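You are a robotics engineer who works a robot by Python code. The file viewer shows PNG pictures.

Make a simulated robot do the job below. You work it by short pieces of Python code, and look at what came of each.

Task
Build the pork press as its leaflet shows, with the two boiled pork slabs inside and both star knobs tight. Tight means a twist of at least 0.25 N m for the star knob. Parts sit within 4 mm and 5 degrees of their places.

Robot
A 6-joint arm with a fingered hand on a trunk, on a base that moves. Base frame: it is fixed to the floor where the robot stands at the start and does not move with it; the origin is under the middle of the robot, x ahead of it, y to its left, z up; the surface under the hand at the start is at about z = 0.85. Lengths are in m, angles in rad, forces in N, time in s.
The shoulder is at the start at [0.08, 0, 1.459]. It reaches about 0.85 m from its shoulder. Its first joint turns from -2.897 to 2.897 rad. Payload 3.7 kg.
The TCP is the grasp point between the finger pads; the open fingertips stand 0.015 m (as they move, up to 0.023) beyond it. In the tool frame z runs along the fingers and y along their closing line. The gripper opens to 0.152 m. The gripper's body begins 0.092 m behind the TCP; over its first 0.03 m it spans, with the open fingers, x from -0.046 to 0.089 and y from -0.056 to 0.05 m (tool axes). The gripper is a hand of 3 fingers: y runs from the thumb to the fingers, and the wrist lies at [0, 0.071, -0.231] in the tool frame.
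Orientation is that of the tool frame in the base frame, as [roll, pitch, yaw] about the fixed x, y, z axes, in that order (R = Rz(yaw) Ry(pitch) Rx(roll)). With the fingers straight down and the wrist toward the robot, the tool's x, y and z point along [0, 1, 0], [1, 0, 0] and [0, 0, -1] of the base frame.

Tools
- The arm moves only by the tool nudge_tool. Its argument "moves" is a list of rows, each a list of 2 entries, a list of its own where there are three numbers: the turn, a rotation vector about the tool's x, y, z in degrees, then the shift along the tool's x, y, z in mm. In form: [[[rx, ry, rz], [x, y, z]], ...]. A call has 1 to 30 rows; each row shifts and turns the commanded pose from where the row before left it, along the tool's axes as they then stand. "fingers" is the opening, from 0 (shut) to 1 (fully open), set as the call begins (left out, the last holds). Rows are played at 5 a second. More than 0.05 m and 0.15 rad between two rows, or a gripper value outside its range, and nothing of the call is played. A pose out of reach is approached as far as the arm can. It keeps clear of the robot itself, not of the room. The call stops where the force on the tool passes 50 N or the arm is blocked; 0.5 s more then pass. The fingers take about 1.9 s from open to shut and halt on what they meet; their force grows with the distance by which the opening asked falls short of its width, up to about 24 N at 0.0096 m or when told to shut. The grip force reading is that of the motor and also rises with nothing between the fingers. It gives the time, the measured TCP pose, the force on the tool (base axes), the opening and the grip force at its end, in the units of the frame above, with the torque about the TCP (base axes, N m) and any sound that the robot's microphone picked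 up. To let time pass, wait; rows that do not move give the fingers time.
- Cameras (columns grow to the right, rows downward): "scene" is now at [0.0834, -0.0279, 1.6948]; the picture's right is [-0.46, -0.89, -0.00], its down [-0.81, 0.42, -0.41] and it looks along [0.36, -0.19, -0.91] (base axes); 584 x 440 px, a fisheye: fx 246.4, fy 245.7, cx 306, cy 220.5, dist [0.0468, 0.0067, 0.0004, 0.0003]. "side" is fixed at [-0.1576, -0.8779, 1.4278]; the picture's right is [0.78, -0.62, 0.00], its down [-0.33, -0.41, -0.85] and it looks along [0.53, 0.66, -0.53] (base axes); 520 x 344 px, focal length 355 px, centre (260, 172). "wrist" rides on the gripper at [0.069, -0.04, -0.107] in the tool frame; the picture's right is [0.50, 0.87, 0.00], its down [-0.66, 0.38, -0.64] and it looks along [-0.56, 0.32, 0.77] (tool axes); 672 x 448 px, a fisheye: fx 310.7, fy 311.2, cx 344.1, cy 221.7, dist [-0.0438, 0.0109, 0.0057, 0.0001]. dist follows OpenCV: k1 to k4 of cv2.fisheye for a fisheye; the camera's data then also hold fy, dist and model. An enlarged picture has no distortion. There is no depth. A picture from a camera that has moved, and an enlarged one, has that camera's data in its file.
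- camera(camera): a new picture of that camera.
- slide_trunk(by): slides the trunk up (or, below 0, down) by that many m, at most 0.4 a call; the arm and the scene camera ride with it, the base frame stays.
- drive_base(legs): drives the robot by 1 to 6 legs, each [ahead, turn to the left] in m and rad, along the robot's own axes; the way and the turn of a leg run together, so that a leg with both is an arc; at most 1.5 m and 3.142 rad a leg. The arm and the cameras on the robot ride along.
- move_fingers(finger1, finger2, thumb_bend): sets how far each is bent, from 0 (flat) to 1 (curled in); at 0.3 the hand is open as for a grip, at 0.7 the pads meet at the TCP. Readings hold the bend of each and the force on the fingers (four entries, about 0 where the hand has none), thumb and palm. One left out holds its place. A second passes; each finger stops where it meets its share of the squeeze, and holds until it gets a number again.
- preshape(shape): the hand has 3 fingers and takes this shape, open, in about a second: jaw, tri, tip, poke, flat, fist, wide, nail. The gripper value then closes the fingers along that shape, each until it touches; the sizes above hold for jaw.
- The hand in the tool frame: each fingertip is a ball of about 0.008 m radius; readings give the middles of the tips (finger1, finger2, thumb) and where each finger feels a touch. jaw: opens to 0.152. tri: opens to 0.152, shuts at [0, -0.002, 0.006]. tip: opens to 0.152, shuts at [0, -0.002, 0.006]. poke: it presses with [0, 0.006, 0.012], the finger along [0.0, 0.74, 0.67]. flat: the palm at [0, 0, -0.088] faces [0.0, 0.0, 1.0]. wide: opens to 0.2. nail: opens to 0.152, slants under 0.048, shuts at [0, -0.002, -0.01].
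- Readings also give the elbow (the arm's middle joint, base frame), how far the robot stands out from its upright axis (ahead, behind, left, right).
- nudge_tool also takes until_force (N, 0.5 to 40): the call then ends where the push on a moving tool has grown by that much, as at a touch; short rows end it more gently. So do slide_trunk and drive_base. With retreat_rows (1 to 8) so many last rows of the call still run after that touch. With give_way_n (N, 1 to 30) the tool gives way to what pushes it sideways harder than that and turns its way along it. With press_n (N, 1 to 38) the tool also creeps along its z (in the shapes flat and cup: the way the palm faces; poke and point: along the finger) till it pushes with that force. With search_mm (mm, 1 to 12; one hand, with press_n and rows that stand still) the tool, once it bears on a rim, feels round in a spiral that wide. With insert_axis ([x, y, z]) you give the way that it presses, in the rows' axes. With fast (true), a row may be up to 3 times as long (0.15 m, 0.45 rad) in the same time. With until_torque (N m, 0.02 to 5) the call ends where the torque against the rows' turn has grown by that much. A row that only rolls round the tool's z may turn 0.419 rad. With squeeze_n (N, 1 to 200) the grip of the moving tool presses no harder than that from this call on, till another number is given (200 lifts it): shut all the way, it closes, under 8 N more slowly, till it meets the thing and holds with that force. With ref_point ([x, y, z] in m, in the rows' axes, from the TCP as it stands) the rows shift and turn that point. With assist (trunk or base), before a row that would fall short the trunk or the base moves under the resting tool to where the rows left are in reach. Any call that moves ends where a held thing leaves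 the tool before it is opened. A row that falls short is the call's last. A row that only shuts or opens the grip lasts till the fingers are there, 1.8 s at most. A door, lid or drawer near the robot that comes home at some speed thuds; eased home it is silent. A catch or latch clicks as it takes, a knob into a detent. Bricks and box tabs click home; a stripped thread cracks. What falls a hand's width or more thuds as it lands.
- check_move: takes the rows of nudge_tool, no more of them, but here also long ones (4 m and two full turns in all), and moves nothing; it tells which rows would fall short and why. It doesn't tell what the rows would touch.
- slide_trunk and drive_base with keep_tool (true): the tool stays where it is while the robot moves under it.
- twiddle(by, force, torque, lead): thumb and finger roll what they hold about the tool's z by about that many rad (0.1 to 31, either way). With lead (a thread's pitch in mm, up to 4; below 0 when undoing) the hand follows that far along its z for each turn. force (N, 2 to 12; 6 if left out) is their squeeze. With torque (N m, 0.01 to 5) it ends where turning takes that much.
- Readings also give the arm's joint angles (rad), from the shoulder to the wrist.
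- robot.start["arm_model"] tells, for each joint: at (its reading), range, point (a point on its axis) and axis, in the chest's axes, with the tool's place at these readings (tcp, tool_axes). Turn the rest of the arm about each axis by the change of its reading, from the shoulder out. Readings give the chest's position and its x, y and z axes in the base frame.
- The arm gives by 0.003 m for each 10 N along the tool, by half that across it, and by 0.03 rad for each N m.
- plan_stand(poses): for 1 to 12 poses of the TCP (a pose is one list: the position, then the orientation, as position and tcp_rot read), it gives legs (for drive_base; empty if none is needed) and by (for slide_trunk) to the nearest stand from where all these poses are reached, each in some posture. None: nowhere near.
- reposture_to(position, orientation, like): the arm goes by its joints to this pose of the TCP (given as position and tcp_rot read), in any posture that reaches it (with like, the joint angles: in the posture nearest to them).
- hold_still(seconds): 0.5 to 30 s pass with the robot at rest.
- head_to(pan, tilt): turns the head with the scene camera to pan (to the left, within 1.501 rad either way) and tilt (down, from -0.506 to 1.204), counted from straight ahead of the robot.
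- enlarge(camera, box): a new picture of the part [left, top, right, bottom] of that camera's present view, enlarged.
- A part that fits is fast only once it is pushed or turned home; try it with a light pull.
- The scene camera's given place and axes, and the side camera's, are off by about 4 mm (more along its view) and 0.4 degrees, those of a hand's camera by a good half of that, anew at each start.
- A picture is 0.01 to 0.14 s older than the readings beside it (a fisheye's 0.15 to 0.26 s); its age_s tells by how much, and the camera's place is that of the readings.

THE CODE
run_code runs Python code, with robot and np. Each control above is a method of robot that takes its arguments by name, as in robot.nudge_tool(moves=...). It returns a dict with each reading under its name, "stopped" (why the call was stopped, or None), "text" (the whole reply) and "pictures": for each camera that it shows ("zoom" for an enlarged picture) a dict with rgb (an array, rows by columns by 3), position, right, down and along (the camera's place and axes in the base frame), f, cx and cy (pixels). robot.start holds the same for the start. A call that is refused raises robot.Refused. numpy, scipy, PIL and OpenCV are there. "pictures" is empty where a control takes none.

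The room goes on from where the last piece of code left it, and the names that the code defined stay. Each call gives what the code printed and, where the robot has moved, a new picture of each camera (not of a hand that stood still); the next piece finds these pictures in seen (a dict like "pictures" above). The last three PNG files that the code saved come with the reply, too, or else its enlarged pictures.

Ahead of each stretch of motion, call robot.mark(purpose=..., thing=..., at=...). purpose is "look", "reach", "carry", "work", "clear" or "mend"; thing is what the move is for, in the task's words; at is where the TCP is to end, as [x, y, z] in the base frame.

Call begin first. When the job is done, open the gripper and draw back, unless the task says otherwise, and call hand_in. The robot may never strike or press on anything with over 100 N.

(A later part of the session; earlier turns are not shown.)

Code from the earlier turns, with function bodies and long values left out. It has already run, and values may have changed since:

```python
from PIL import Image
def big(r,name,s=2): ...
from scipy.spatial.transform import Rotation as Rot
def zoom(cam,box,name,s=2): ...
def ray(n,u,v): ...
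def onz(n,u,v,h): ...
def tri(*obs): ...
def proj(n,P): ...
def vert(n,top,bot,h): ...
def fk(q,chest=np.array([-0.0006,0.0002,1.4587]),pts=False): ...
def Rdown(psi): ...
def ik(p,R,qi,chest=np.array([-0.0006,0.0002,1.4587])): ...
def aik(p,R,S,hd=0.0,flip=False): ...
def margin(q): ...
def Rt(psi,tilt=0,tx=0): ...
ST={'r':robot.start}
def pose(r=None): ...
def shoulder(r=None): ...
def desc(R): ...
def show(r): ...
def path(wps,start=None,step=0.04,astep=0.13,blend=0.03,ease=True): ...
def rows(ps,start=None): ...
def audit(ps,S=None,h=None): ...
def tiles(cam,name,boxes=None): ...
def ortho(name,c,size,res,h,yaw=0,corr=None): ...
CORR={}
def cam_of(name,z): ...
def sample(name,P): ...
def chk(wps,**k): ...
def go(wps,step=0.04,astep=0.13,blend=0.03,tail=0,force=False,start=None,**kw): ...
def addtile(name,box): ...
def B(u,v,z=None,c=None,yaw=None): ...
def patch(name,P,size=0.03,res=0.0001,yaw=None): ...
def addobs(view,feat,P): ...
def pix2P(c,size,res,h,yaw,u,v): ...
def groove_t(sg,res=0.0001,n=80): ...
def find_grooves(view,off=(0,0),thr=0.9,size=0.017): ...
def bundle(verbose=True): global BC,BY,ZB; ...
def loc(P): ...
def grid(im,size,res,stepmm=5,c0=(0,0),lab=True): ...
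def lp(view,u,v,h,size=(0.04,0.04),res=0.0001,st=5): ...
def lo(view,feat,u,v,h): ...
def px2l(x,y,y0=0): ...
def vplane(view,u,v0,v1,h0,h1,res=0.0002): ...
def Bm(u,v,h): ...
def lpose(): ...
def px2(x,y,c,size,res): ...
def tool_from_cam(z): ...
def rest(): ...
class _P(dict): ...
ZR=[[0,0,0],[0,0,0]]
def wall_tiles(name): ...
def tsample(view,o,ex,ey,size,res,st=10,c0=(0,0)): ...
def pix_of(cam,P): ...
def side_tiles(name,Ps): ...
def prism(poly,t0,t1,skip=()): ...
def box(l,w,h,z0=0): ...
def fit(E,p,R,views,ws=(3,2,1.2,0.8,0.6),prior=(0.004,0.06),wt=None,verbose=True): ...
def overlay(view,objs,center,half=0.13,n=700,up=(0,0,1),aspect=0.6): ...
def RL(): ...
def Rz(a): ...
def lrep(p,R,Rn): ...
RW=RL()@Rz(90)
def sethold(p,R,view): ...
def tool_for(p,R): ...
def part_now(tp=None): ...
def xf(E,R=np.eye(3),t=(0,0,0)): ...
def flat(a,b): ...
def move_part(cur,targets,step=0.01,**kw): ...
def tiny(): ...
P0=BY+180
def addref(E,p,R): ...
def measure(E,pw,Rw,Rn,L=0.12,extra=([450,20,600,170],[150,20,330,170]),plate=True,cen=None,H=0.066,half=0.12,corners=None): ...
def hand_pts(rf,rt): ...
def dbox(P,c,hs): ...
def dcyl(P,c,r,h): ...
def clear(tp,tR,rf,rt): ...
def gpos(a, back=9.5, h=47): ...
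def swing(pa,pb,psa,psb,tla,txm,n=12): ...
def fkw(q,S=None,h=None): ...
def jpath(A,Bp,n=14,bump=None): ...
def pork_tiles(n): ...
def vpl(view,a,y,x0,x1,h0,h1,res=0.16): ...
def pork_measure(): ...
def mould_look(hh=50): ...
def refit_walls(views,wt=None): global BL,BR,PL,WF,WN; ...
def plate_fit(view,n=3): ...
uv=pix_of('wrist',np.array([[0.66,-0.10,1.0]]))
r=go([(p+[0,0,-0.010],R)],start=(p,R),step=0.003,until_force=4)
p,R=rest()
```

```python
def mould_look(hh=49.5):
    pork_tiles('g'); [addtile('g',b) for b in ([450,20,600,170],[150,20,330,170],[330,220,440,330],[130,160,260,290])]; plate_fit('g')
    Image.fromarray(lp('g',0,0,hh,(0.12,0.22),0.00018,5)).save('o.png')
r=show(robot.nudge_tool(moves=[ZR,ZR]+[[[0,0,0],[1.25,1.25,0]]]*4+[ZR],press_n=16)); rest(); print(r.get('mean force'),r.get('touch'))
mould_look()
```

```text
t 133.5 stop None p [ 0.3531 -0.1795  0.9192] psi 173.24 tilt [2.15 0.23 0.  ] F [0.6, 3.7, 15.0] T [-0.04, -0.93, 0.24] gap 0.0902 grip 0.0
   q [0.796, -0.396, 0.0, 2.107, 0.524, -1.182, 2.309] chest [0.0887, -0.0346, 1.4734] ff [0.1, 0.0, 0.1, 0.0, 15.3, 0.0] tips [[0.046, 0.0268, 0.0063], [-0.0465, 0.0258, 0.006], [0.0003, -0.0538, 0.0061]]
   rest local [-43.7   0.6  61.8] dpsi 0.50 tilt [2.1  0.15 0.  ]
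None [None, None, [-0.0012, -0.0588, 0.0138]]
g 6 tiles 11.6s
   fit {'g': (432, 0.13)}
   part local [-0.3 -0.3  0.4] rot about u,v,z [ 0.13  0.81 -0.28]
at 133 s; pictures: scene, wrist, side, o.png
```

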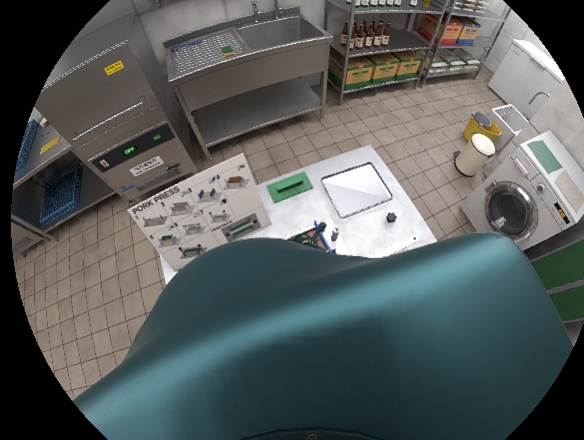

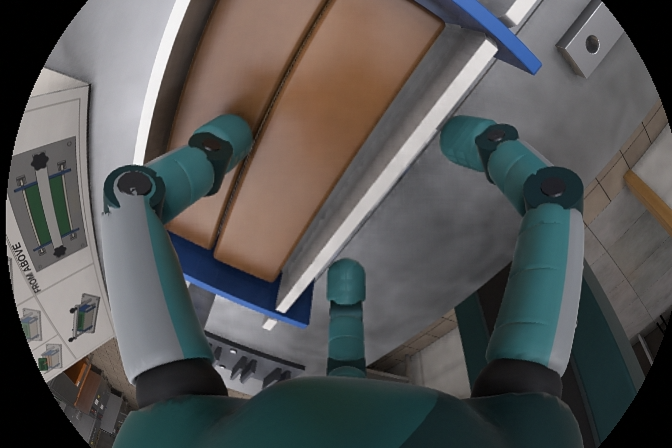

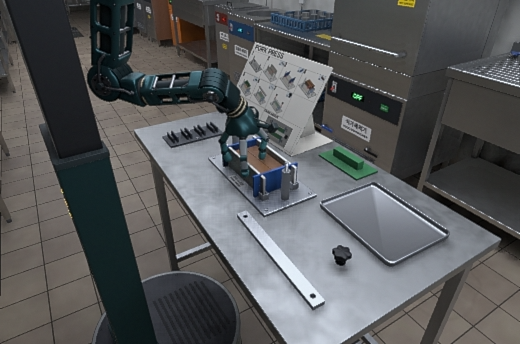

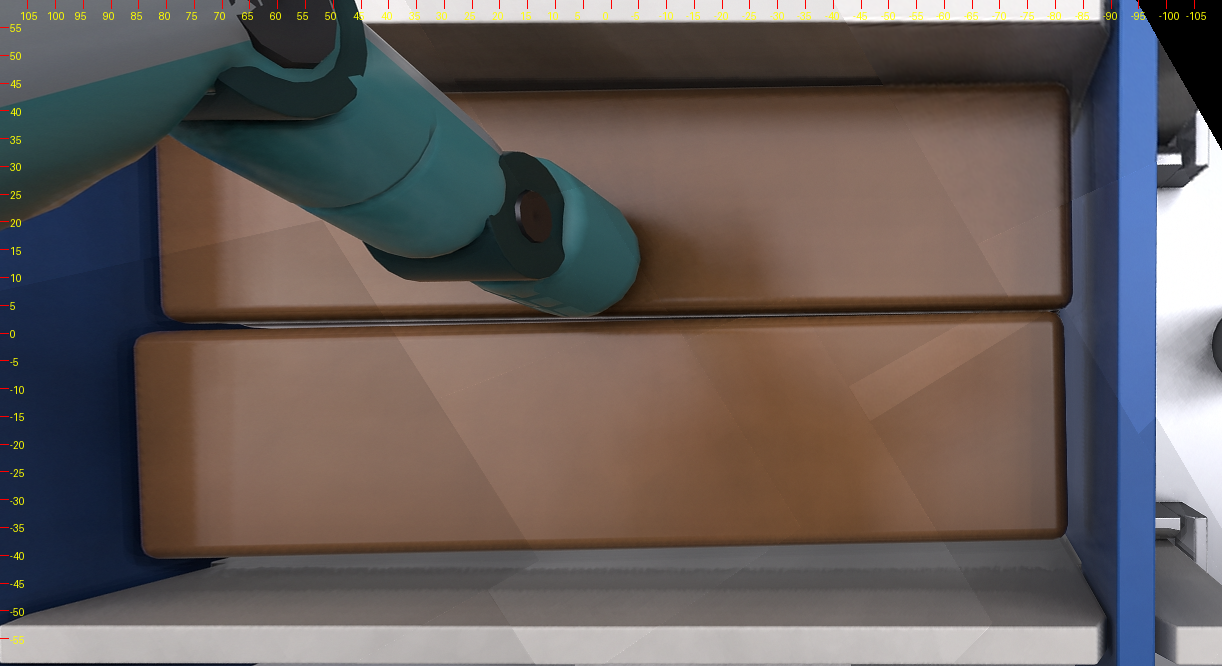

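```python
r=show(robot.nudge_tool(moves=[[[0,0,0],[0,1.35,0]]]*3+[ZR],press_n=16)); rest(); print(r.get('mean force'),r.get('touch'))
mould_look()
```

```text
t 134.8 stop None p [ 0.3489 -0.1819  0.92  ] psi 173.07 tilt [2.27 0.4  0.01] F [4.3, 0.6, 13.7] T [-0.07, -0.9, 0.12] gap 0.0902 grip 0.1
   q [0.817, -0.405, 0.0, 2.112, 0.532, -1.183, 2.29] chest [0.0898, -0.0355, 1.474] ff [0.0, 0.1, 0.1, 0.0, 13.9, 0.0] tips [[0.046, 0.0268, 0.0063], [-0.0465, 0.0258, 0.006], [0.0003, -0.0538, 0.0061]]
   rest local [-46.9  -1.7  63.4] dpsi 0.34 tilt [2.35 0.37 0.01]
None [None, None, [-0.0021, -0.0592, 0.0138]]
g 6 tiles 11.4s
   fit {'g': (444, 0.15)}
   part local [-0.4 -1.1  1.7] rot about u,v,z [-0.03  0.09 -0.21]
at 135 s; pictures: scene, wrist, side, o.png
```

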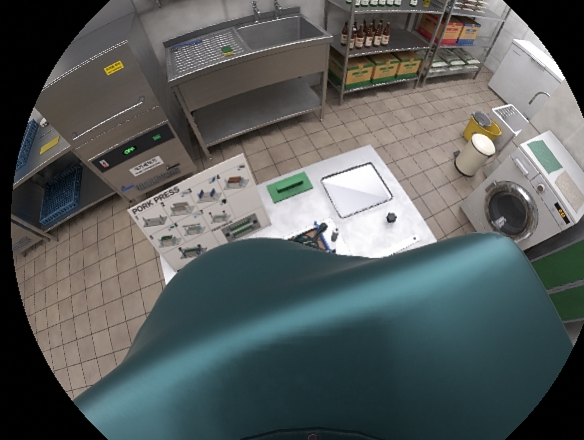

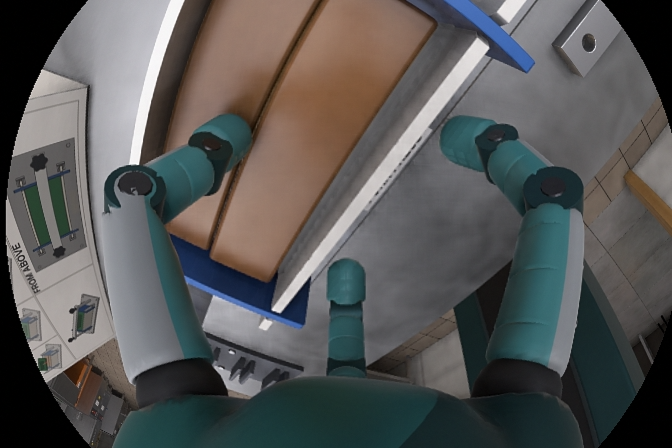

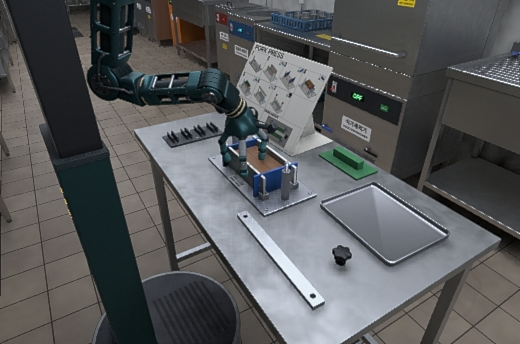

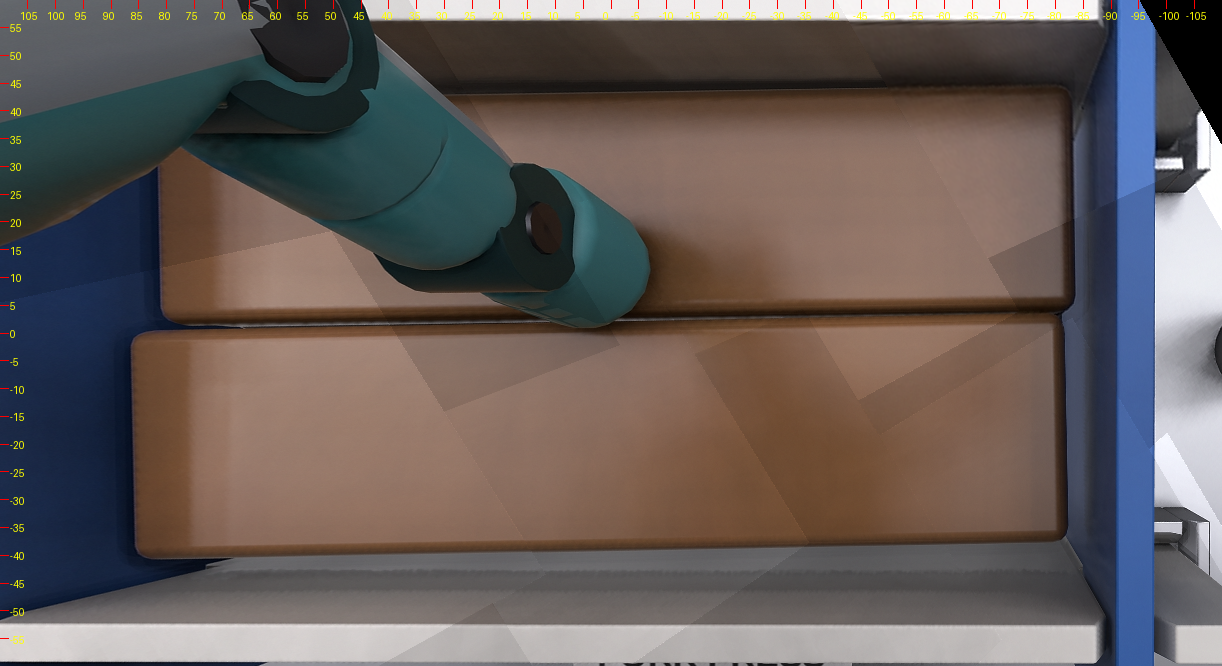

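```python
r=show(robot.nudge_tool(moves=[[[0,0,0],[0,1.3,0]]]*4+[ZR],press_n=17)); rest(); print(r.get('mean force'),r.get('touch'))
mould_look()
```

```text
t 136.1 stop None p [ 0.3434 -0.1809  0.9195] psi 172.79 tilt [2.78 0.34 0.01] F [2.3, 0.5, 18.4] T [-0.05, -1.06, 0.08] gap 0.0866 grip 0.1
   q [0.841, -0.417, 0.0, 2.117, 0.548, -1.183, 2.264] chest [0.0894, -0.0356, 1.474] ff [0.0, 0.1, 0.1, 0.0, 17.6, 0.1] tips [[0.046, 0.0268, 0.0063], [-0.0465, 0.0258, 0.006], [0.0, -0.0499, 0.0059]]
   rest local [-51.8  -3.1  62.8] dpsi 0.14 tilt [2.76 0.47 0.01]
None [None, None, [-0.0029, -0.0555, 0.0152]]
g 6 tiles 11.8s
   fit {'g': (441, 0.18)}
   part local [-0.6 -1.   2.4] rot about u,v,z [ 0.14 -0.43 -0.22]
at 136 s; pictures: scene, wrist, side, o.png
```

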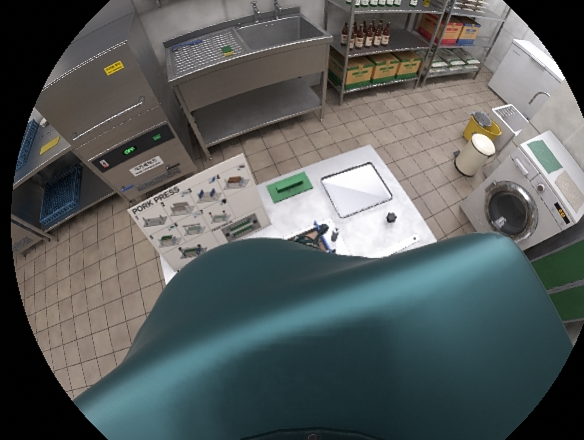

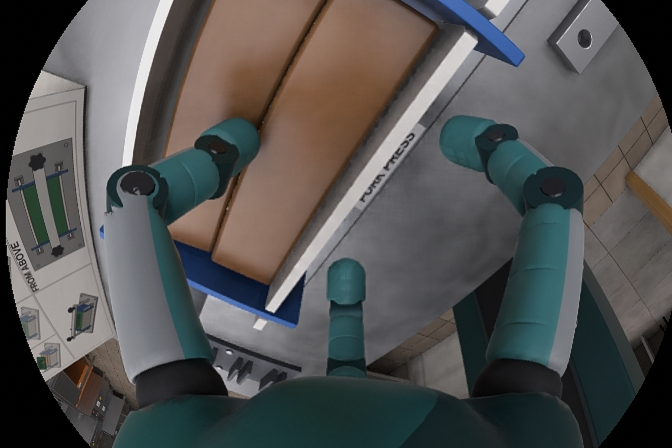

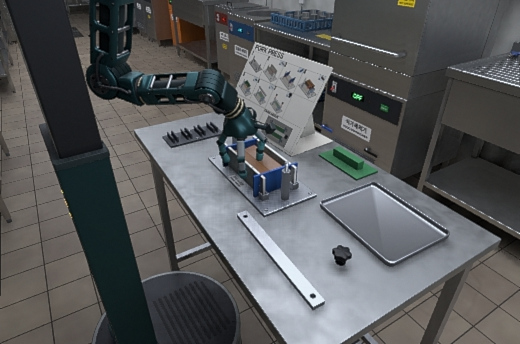

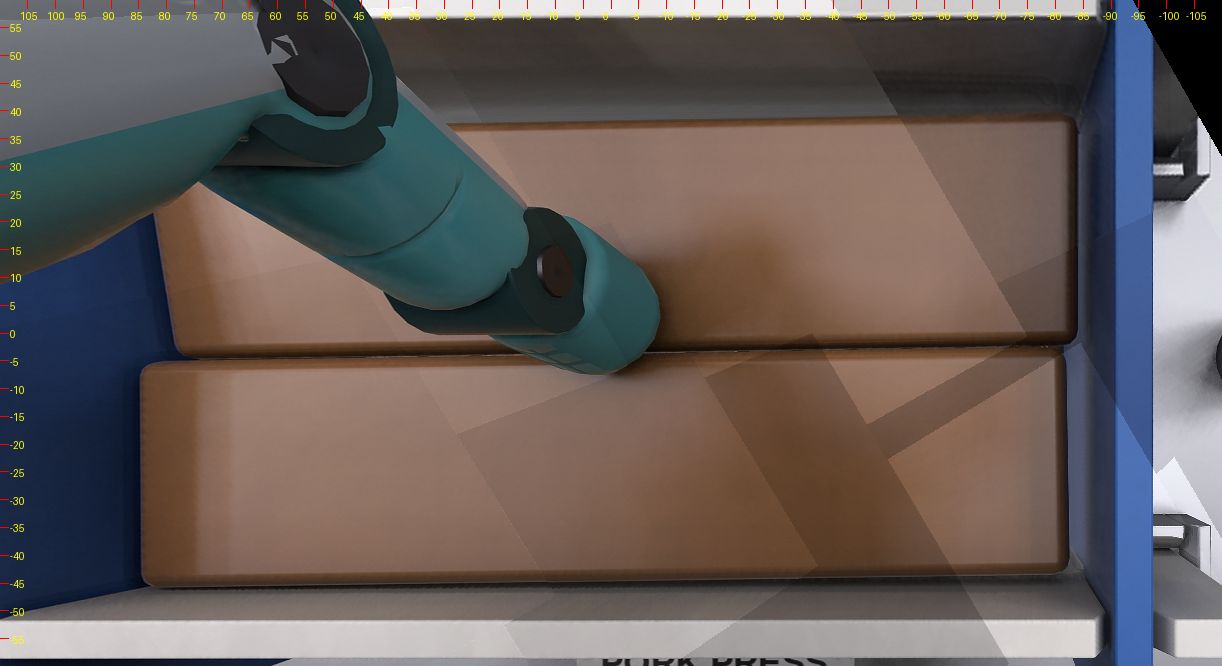

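```python
robot.mark(purpose='clear',thing='boiled pork slab',at=Bm(-46,-3,100).tolist())
r=show(robot.nudge_tool(moves=[[[0,0,0],[0,-2.0,-1.5]],[[0,0,0],[0,-2.0,-2]],[[0,0,0],[0,-1.0,-3]],[[0,0,0],[0,0,-4]],[[0,0,0],[0,-3,-10]],[[0,0,0],[0,-10,-15]]])); rest()
mould_look()
```

```text
t 137.8 stop None p [ 0.3586 -0.1832  0.9483] psi 172.88 tilt [0.09 0.23 0.  ] F [0.2, 0.0, 0.2] T [0.01, 0.01, -0.03] gap 0.0879 grip 0.1
   q [0.742, -0.358, 0.0, 2.203, 0.445, -1.299, 2.438] chest [0.0918, -0.0377, 1.4724] ff [0.1, 0.0, 0.1, 0.0, 0.1, 0.0] tips [[0.046, 0.0268, 0.0063], [-0.0465, 0.0258, 0.006], [0.0004, -0.0522, 0.0057]]
   rest local [-37.6  -0.6  89.8] dpsi 0.23 tilt [0.04 0.26 0.  ]
g 6 tiles 12.5s
   fit {'g': (533, 0.13)}
   part local [-0.   0.7  1.1] rot about u,v,z [ 0.3  -0.17 -0.05]
at 138 s; pictures: scene, wrist, side, o.png
```

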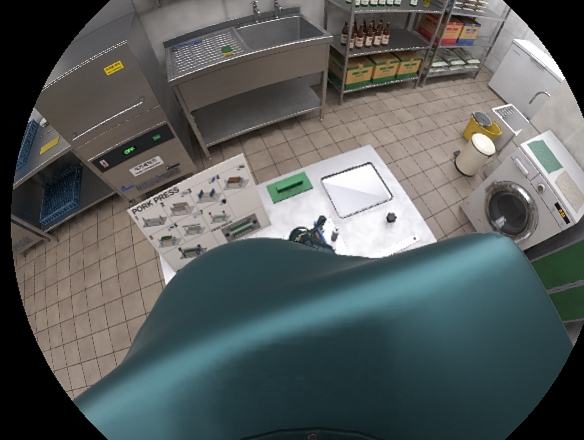

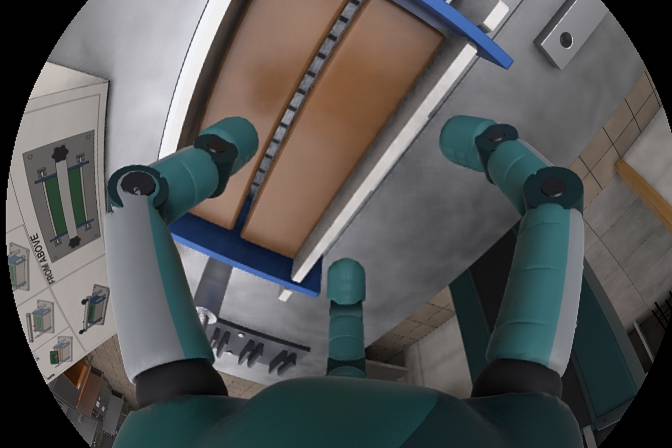

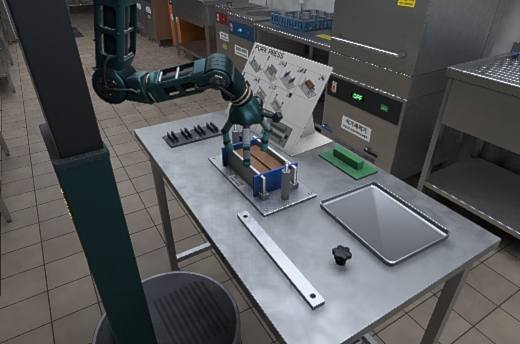

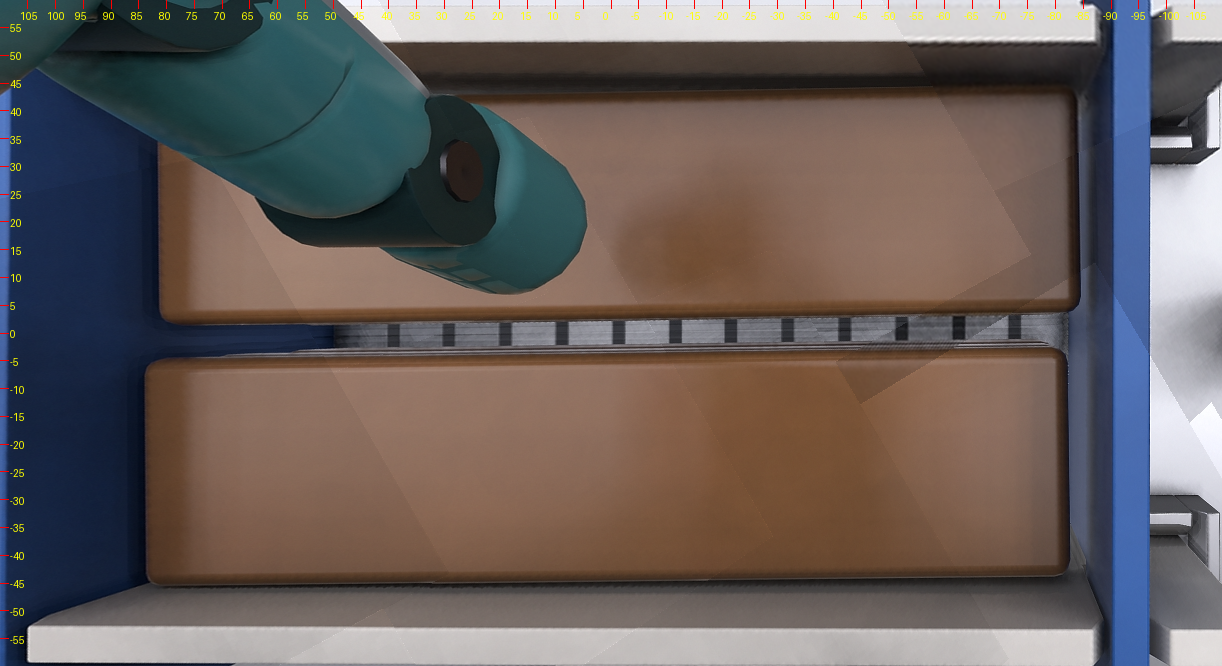

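```python
GP0=(Bm(279,-80.5,-8),RW)
for H in (26,28,30):
    GR=box(174,89,6)+box(108,24,H,6)
    a=fit(GR,*GP0,['w1','w5','h3','s0'],prior=(0.002,0.005),ws=(2,1.2,0.8)); print(H); lrep(*a,RW)
Image.fromarray(np.vstack([vpl('w5',GP0,12,-100,100,-5,45),vpl('s0',GP0,12,-100,100,-5,45)])).save('o.png')
for sz in (1.472,1.43,1.40,1.37):
    S,h=shoulder(); S[2]=sz; print(sz); audit([(Bm(272,-80.5,22),Rt(P0)),(Bm(272,-80.5,110),Rt(P0)),(Bm(-7,0,115),Rt(P0)),(Bm(-7,0,80),Rt(P0))],S,h)
```

```text
fit {'w1': (184, 0.14), 'w5': (77, 0.16), 'h3': (167, 0.5), 's0': (166, 0.46)}
26
   part local [278.7 -80.8  -7.7] rot about u,v,z [ 0.29 -0.08  0.09]
   fit {'w1': (204, 0.18), 'w5': (96, 0.45), 'h3': (177, 0.4), 's0': (178, 0.4)}
28
   part local [279.2 -80.5  -8.4] rot about u,v,z [ 0.49 -0.27  0.31]
   fit {'w1': (208, 0.28), 'w5': (95, 0.26), 'h3': (162, 0.34), 's0': (175, 0.55)}
30
   part local [280.  -80.3  -9.6] rot about u,v,z [ 0.68 -0.89  0.43]
1.472
[ 0.655 -0.301  0.88 ] 173 [ 0.45  0.72  0.48  0.48 -0.59  2.42] 0.09
[ 0.655 -0.301  0.968] 173 [ 0.45  0.59  1.08  0.3  -1.03  2.66] 0.34
[ 0.389 -0.185  0.973] 173 [ 0.64 -0.27  2.24  0.38 -1.38  2.58] 0.33
[ 0.389 -0.185  0.938] 173 [ 0.64 -0.29  2.12  0.39 -1.25  2.53] 0.45
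1.43
[ 0.655 -0.301  0.88 ] 173 [ 0.45  0.61  0.86  0.35 -0.85  2.58] 0.42
[ 0.655 -0.301  0.968] 173 [ 0.45  0.59  1.23  0.28 -1.18  2.71] 0.29
[ 0.389 -0.185  0.973] 173 [ 0.64 -0.22  2.37  0.37 -1.55  2.65] 0.20
[ 0.389 -0.185  0.938] 173 [ 0.64 -0.26  2.26  0.38 -1.41  2.59] 0.30
1.4
[ 0.655 -0.301  0.88 ] 173 [ 0.45  0.59  1.01  0.32 -0.97  2.64] 0.36
[ 0.655 -0.301  0.968] 173 [ 0.45  0.61  1.31  0.27 -1.28  2.74] 0.26
[ 0.389 -0.185  0.973] 173 [ 0.64 -0.17  2.46  0.37 -1.67  2.7 ] 0.11
[ 0.389 -0.185  0.938] 173 [ 0.64 -0.23  2.36  0.37 -1.53  2.64] 0.21
1.37
[ 0.655 -0.301  0.88 ] 173 [ 0.45  0.59  1.14  0.29 -1.09  2.68] 0.32
[ 0.655 -0.301  0.968] 173 [ 0.45  0.64  1.38  0.26 -1.37  2.77] 0.24
[ 0.389 -0.185  0.973] 173 [ 0.64 -0.1   2.53  0.38 -1.81  2.75] 0.03
[ 0.389 -0.185  0.938] 173 [ 0.64 -0.18  2.44  0.37 -1.65  2.69] 0.12
at 138 s; pictures: o.png
```

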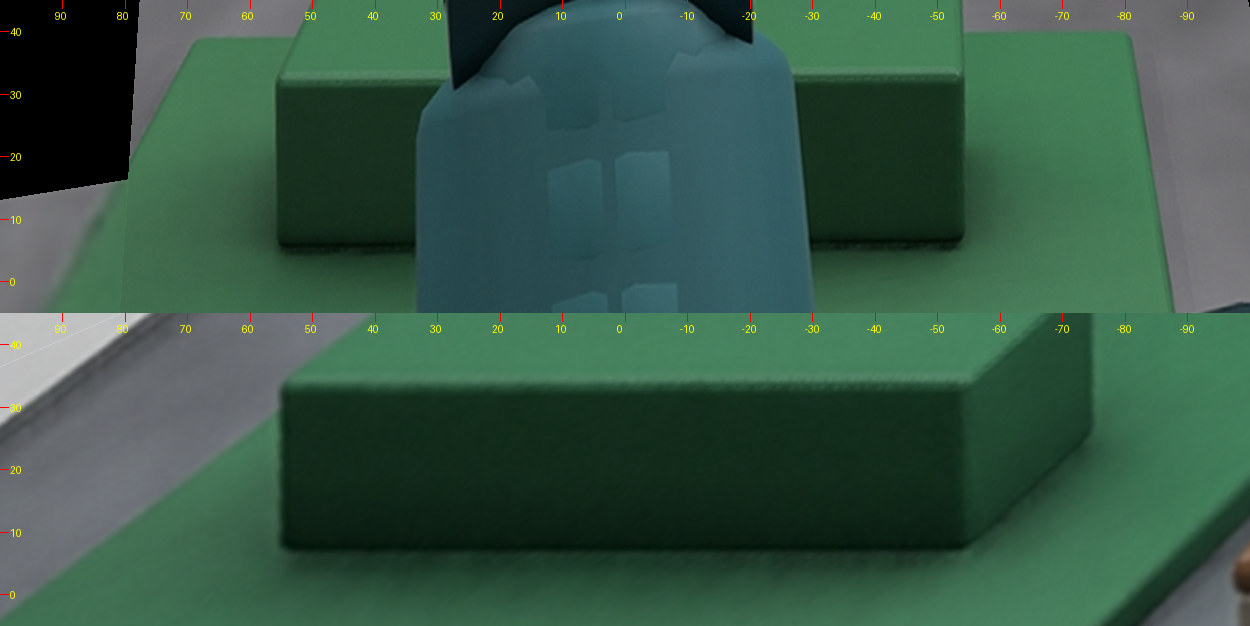

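```python
GR=box(174,89,6)+box(109,24,27,6)
robot.mark(purpose='reach',thing='green plate',at=Bm(273,-80.5,21.5).tolist())
p,R=ST['rest']
r=go([(Bm(-10,-5,112),Rt(P0)),(Bm(100,-45,115),Rt(P0)),(Bm(262,-80,92),Rt(P0)),(Bm(273,-80.5,62),Rt(P0))],start=(p,R),step=0.045,blend=0.02,fingers=0.34); rest()
pork_tiles('g'); addtile('g',[150,20,330,170]); CORR.pop('@g',None)
pw,Rw=fit(GR,Bm(279,-80.5,-8),RW,['g'],prior=(0.002,0.005)); lrep(pw,Rw,RW)
Image.fromarray(overlay('g',[(GR,pw,Rw)],pw+[0,0,0.02],0.14,800,up=(-1,0,0),aspect=0.7)).save('o.png')
```

```text
t 140.1 stop None p [ 0.6562 -0.3003  0.9198] psi 172.88 tilt [0.09 0.11 0.  ] F [0.1, -0.2, 0.4] T [-0.02, 0.0, -0.01] gap 0.0517 grip 0.2
   q [0.454, 0.623, 0.0, 0.824, 0.358, -0.824, 2.567] chest [0.089, -0.0369, 1.4741] ff [0.1, 0.0, 0.0, 0.0, 0.0, 0.0] tips [[0.0294, 0.0166, 0.0062], [-0.0289, 0.0171, 0.0055], [-0.0002, -0.0344, 0.0063]]
   err mm [-0.1  0.6  0.3] deg [-0.13 -0.08  0.21] rows 9
   rest local [271.8 -79.8  63.7] dpsi 0.22 tilt [0.04 0.02 0.  ]
g 6 tiles 12.2s
   fit {'g': (137, 0.12)}
   part local [277.  -78.   -5.7] rot about u,v,z [-0.46 -0.06  0.03]
at 140 s; pictures: scene, wrist, side, o.png
```

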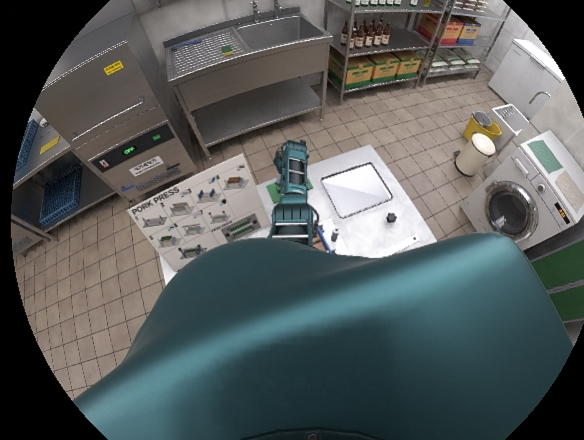

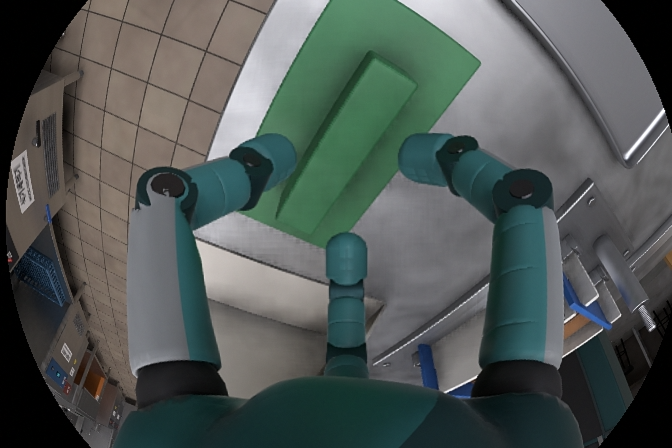

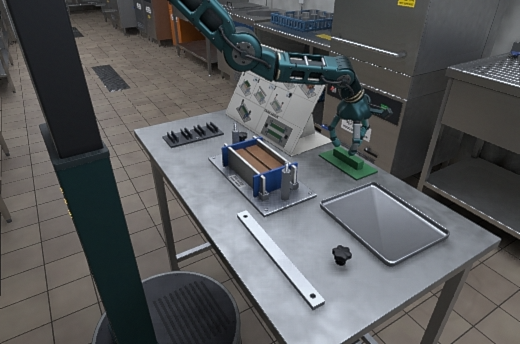

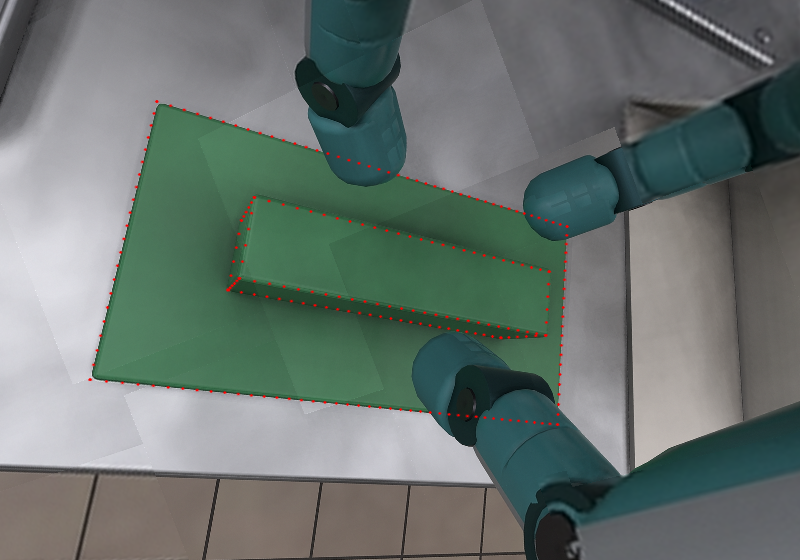

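```python
r=show(robot.slide_trunk(by=-0.0405))
r=show(robot.nudge_tool(moves=[[[0,0,0],[-1.0,0.8,0]],ZR,ZR,ZR,ZR,ZR,ZR],fingers=0.0,squeeze_n=12)); print(r.get('touch')); rest()
if min(r['finger forces'][0],r['finger forces'][1],r['finger forces'][4])>2:
    robot.mark(purpose='carry',thing='green plate',at=Bm(-6,0,80).tolist())
    r=show(robot.slide_trunk(by=0.042)); tp,tR=rest()
    pork_tiles('g'); addtile('g',[150,20,330,170]); addtile('g',[450,20,600,170]); CORR.pop('@g',None)
    a=(pw+[0,0,0.042],Rw)
    for i in range(2): a=fit(GR,*a,['g'],ws=(4,3,2,1.2,0.8,0.6),prior=(0.003,0.05))
    pw,Rw=a; lrep(pw,Rw,RW); sethold(pw,Rw,'g')
    Image.fromarray(overlay('g',[(GR,pw,Rw)],pw+[0,0,0.02],0.17,900,up=(-1,0,0),aspect=0.7)).save('o.png')
```

```text
t 141.2 stop None p [ 0.6555 -0.3015  0.8788] psi 172.77 tilt [0.21 0.23 0.  ] F [0.4, 0.6, 0.2] T [0.0, 0.02, 0.0] gap 0.0517 grip 0.1
   q [0.454, 0.627, 0.0, 0.81, 0.361, -0.81, 2.562] chest [0.0901, -0.0364, 1.4356] ff [0.0, 0.1, 0.0, 0.1, 0.0, 0.1] tips [[0.0294, 0.0166, 0.0062], [-0.0289, 0.0171, 0.0055], [-0.0002, -0.0344, 0.0063]]
t 143.0 stop None p [ 0.6532 -0.301   0.8789] psi 172.77 tilt [0.21 0.23 0.  ] F [-0.7, -0.6, 1.4] T [-0.01, -0.06, 0.02] gap 0.032 grip 11.8
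   q [0.456, 0.616, 0.0, 0.829, 0.36, -0.82, 2.564] chest [0.0905, -0.0367, 1.4356] ff [7.3, 4.7, 0.1, 0.0, 12.0, 0.0] tips [[0.0165, 0.0087, 0.0058], [-0.0173, 0.01, 0.0037], [0.0001, -0.028, 0.0068]]
[[0.0158, 0.0031, 0.0062], [-0.016, 0.0031, 0.0041], [0.0001, -0.0229, 0.0073]]
   rest local [269.7 -81.1  22.1] dpsi 0.11 tilt [0.01 0.11 0.  ]
t 144.1 stop None p [ 0.6537 -0.3011  0.9211] psi 172.88 tilt [0.09 0.23 0.  ] F [0.0, 0.0, -2.3] T [-0.01, 0.01, -0.02] gap 0.0309 grip 12.2
   q [0.456, 0.613, 0.0, 0.853, 0.353, -0.84, 2.574] chest [0.0915, -0.0382, 1.4726] ff [9.6, 5.2, 0.0, 0.0, 14.9, 0.1] tips [[0.0157, 0.0076, 0.0053], [-0.0152, 0.0091, 0.0044], [0.0001, -0.028, 0.0068]]
   rest local [270.7 -81.4  62.9] dpsi 0.17 tilt [0.06 0.12 0.  ]
g 6 tiles 13.9s
   fit {'g': (121, 0.09)}
   fit {'g': (123, 0.09)}
   part local [280.4 -78.2  34.8] rot about u,v,z [-0.15  1.99  0.13]
   in hand [-3.2 -9.7 28. ] [   0.1 -179.9    3.2]
at 144 s; pictures: scene, wrist, side, o.png
```

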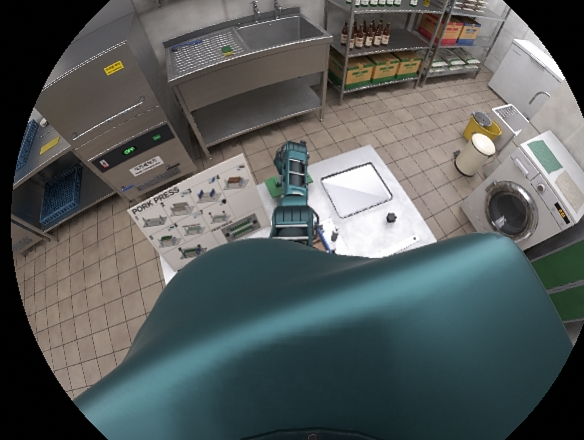

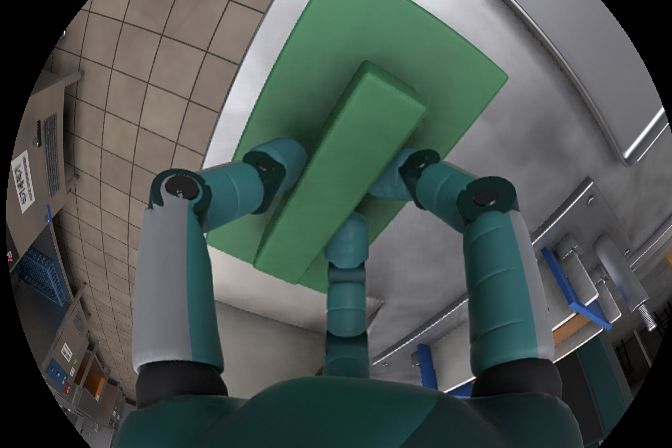

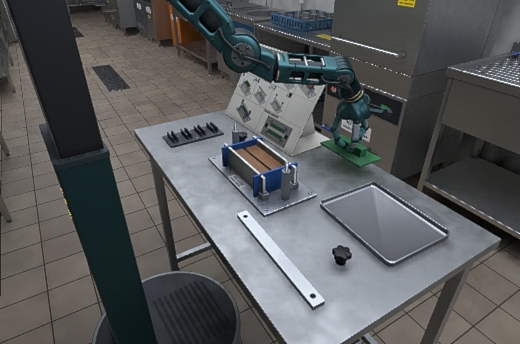

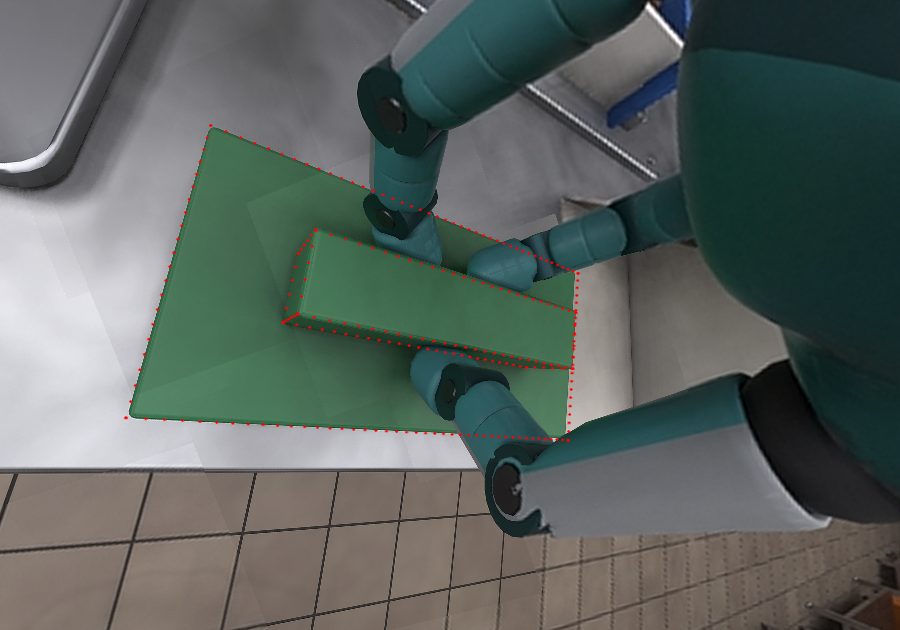

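```python
wp=[tool_for(Bm(255,-70,75),RW),tool_for(Bm(130,-30,92),RW),tool_for(Bm(12,0,90),RW),tool_for(Bm(0.2,0.2,73),RW)]
r=go(wp,blend=0.02,start=ST['rest']); pw,Rw=part_now(); lrep(pw,Rw,RW)
pw,Rw=measure(GR,pw,Rw,RW,L=0.11,H=0.04,extra=([450,20,600,170],[150,20,330,170],[330,220,440,330]),half=0.14)
```

```text
t 146.6 stop None p [ 0.3849 -0.1851  0.9591] psi 172.47 tilt [ 1.98 -0.23 -0.  ] F [-0.1, -0.6, -1.4] T [0.01, 0.01, 0.02] gap 0.0317 grip 12.4
   q [0.681, -0.305, 0.0, 2.201, 0.428, -1.295, 2.519] chest [0.091, -0.0378, 1.4726] ff [10.5, 5.2, 0.1, 0.0, 15.6, 0.1] tips [[0.0157, 0.0076, 0.0053], [-0.0166, 0.0094, 0.0044], [-0.0002, -0.0283, 0.0057]]
   err mm [-0.2  2.8  0.9] deg [ 0.21  0.04 -0.23] rows 10
   rest local [-10.1  -0.7 102. ] dpsi -0.17 tilt [ 1.94 -0.17 -0.  ]
   part local [ 0.5  2.5 74.3] rot about u,v,z [ 0.15  0.1  -0.21]
g 6 tiles 13.8s
gs 2 tiles 1.6s
   fit {'g': (119, 0.09)}
   in hand [ -3.  -10.   27.6] [  -0.2 -179.6    2.2]
   fit {'g': (319, 0.13)}
   part local [ 0.  -1.3  1.1] rot about u,v,z [-0.01  0.48 -0.08]
   part local [ 0.2  3.7 73.6] rot about u,v,z [-0.21 -1.05  0.05]
   fit {'g': (120, 0.09), 'gs': (83, 0.37)}
   part local [ 0.2  3.7 73.6] rot about u,v,z [-0.17 -1.07  0.06]
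at 147 s; pictures: scene, wrist, side, o.png
```

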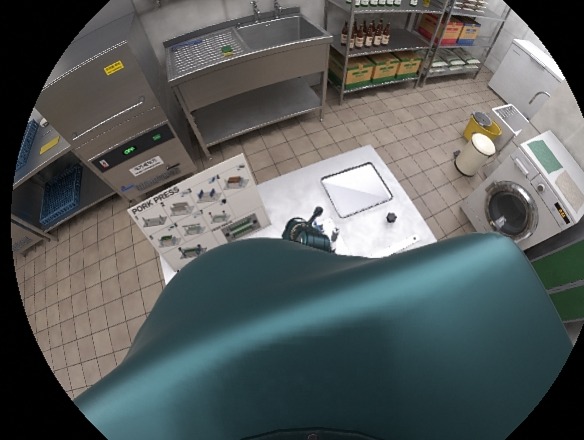

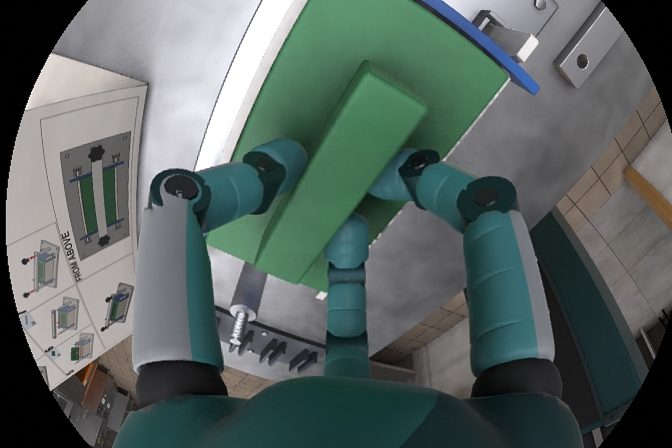

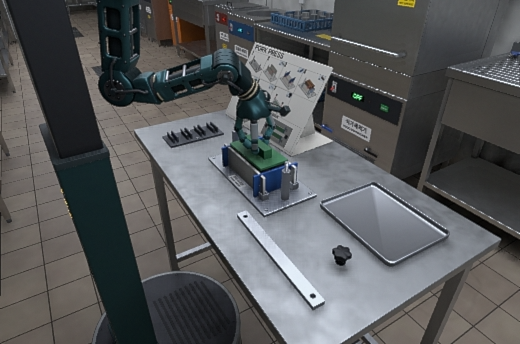

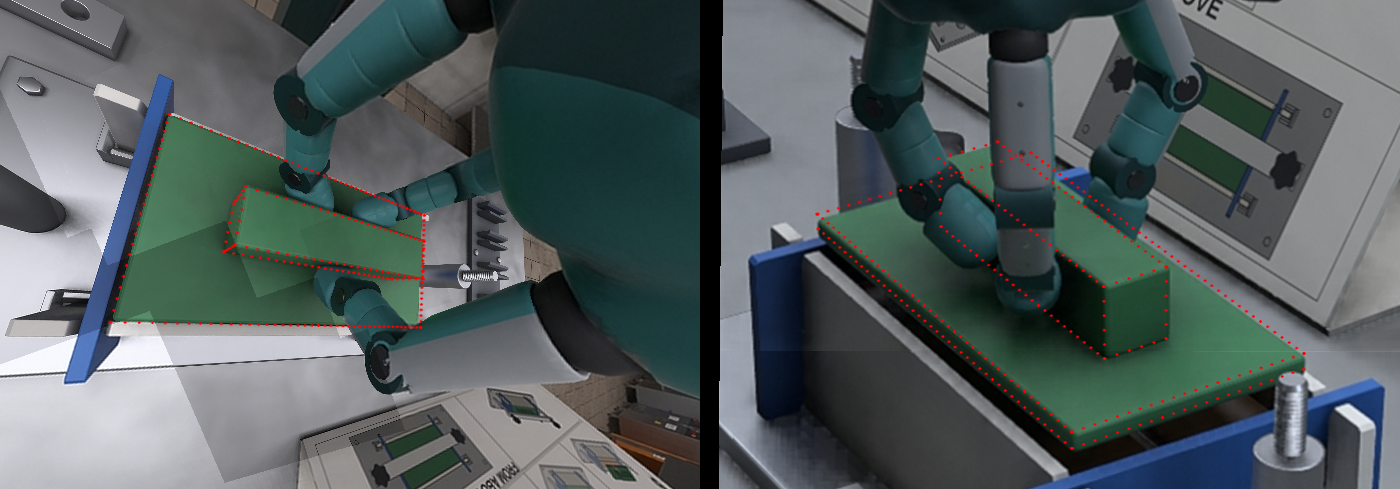

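```python
Image.fromarray(np.vstack([np.hstack([lp('g',25,-70,h,(0.07,0.06),0.0001,5) for h in (66,78.5)]),np.hstack([lp('w1',279+25,-80.5-70,-2.5,(0.06,0.06),0.0001,5),lp('w1',279-25,-80.5+70,-2.5,(0.06,0.06),0.0001,5)])])).save('o.png')
a=fit(GR,pw,Rw,['gs'],prior=(0.002,0.01),ws=(2,1.2,0.8)); lrep(*a,RW)
```

```text
fit {'gs': (137, 0.27)}
   part local [ 0.1  3.1 72. ] rot about u,v,z [-0.44 -0.68  0.46]
at 147 s; pictures: o.png
```

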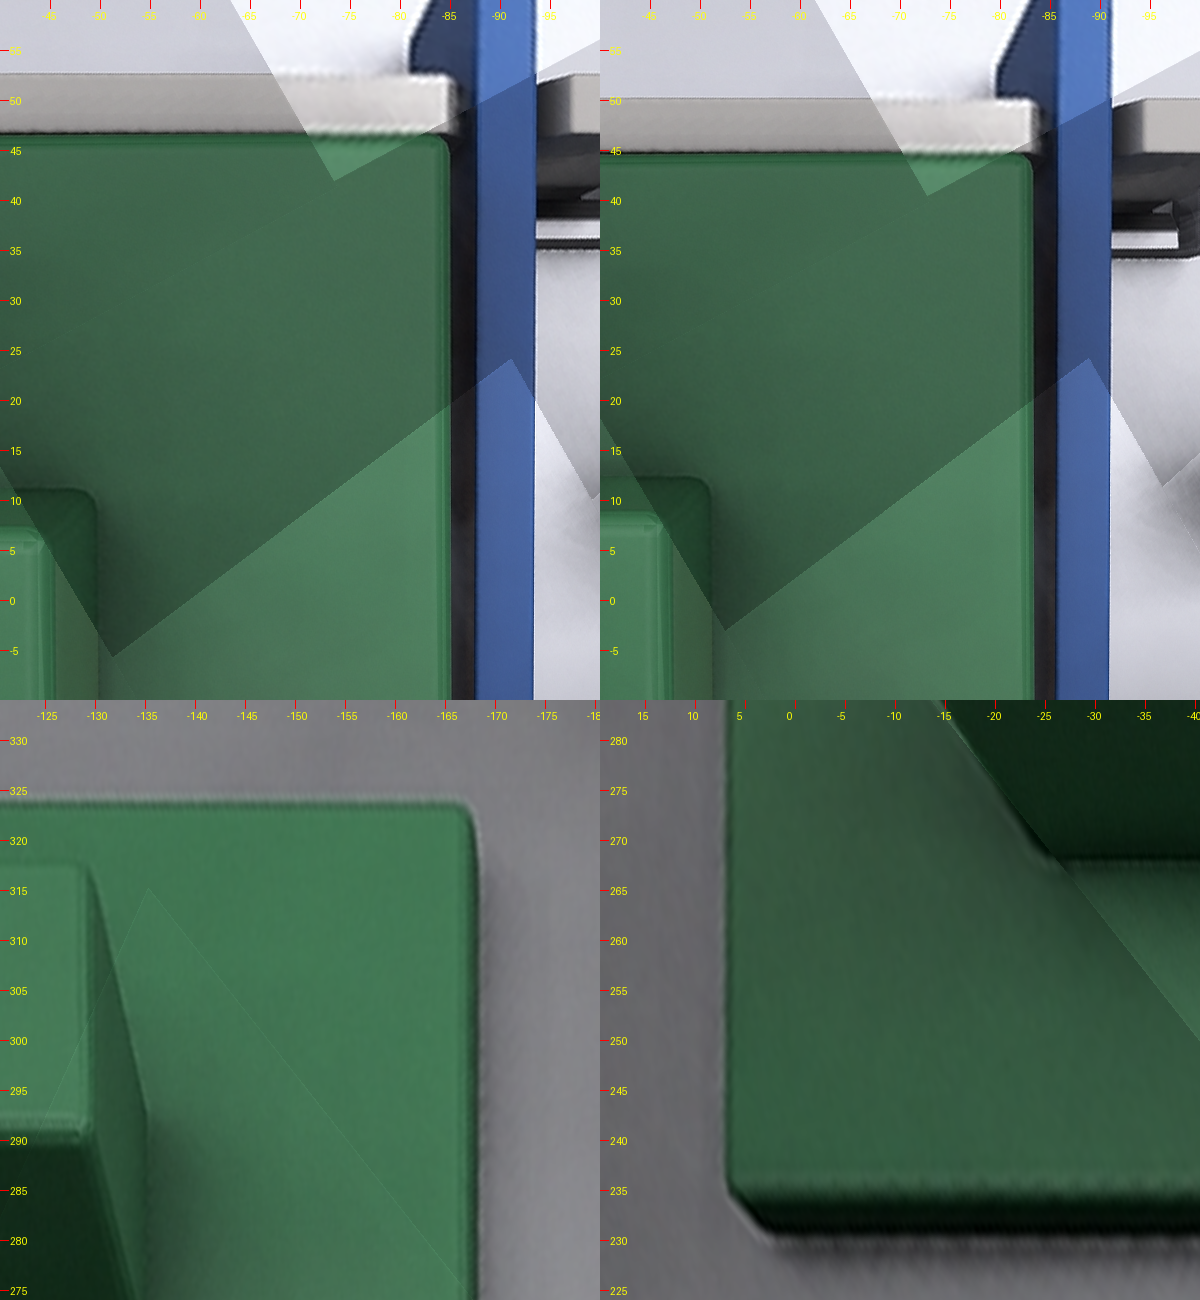

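```python
cur=(Bm(0,3.4,72.8),Rot.from_rotvec(RL()@np.radians([-0.25,-0.8,0.05])).as_matrix()@RW)
r=move_part(cur,[(Bm(0.3,0.4,69),RW)],step=0.004,until_force=3); pw,Rw=part_now(); lrep(pw,Rw,RW)
pw,Rw=measure(GR,pw,Rw,RW,L=0.11,H=0.04,extra=([450,20,600,170],[150,20,330,170],[330,220,440,330]),half=0.14)
Image.fromarray(np.hstack([lp('g',0,-70,h,(0.11,0.06),0.00014,5) for h in (66,74.5)]+[lp('g',40,0,h,(0.11,0.06),0.00014,5) for h in (74.5,)])).save('o.png')
```

```text
t 147.7 stop None p [ 0.3859 -0.189   0.956 ] psi 172.53 tilt [ 1.35 -0.29 -0.  ] F [0.4, 0.2, -1.9] T [0.0, -0.01, -0.02] gap 0.0317 grip 12.2
   q [0.693, -0.29, 0.0, 2.178, 0.431, -1.304, 2.51] chest [0.0898, -0.0372, 1.4727] ff [10.4, 5.1, 0.0, 0.0, 15.5, 0.1] tips [[0.0157, 0.0076, 0.0053], [-0.0166, 0.0094, 0.0044], [-0.0002, -0.0283, 0.0057]]
   err mm [-0.1 -0.2  0.2] deg [-0.16 -0.19  0.09] rows 3
   rest local [-10.2  -4.7 100. ] dpsi -0.11 tilt [ 1.4  -0.48 -0.01]
   part local [ 0.5 -1.5 72.6] rot about u,v,z [ 0.1  -0.02  0.04]
g 6 tiles 12.3s
gs 2 tiles 1.6s
   fit {'g': (107, 0.12)}
   in hand [-2.5 -9.7 28.1] [  -0.2 -179.5    2.2]
   fit {'g': (328, 0.15)}
   part local [-1.4  0.8  2.8] rot about u,v,z [ 0.19  0.52 -0.01]
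   part local [ 1.1 -2.7 69.4] rot about u,v,z [-0.18 -0.51  0.05]
   fit {'g': (100, 0.12), 'gs': (114, 0.42)}
   part local [ 1.1 -2.5 69.6] rot about u,v,z [ 0.18 -0.55 -0.08]
at 148 s; pictures: scene, wrist, side, o.png
```

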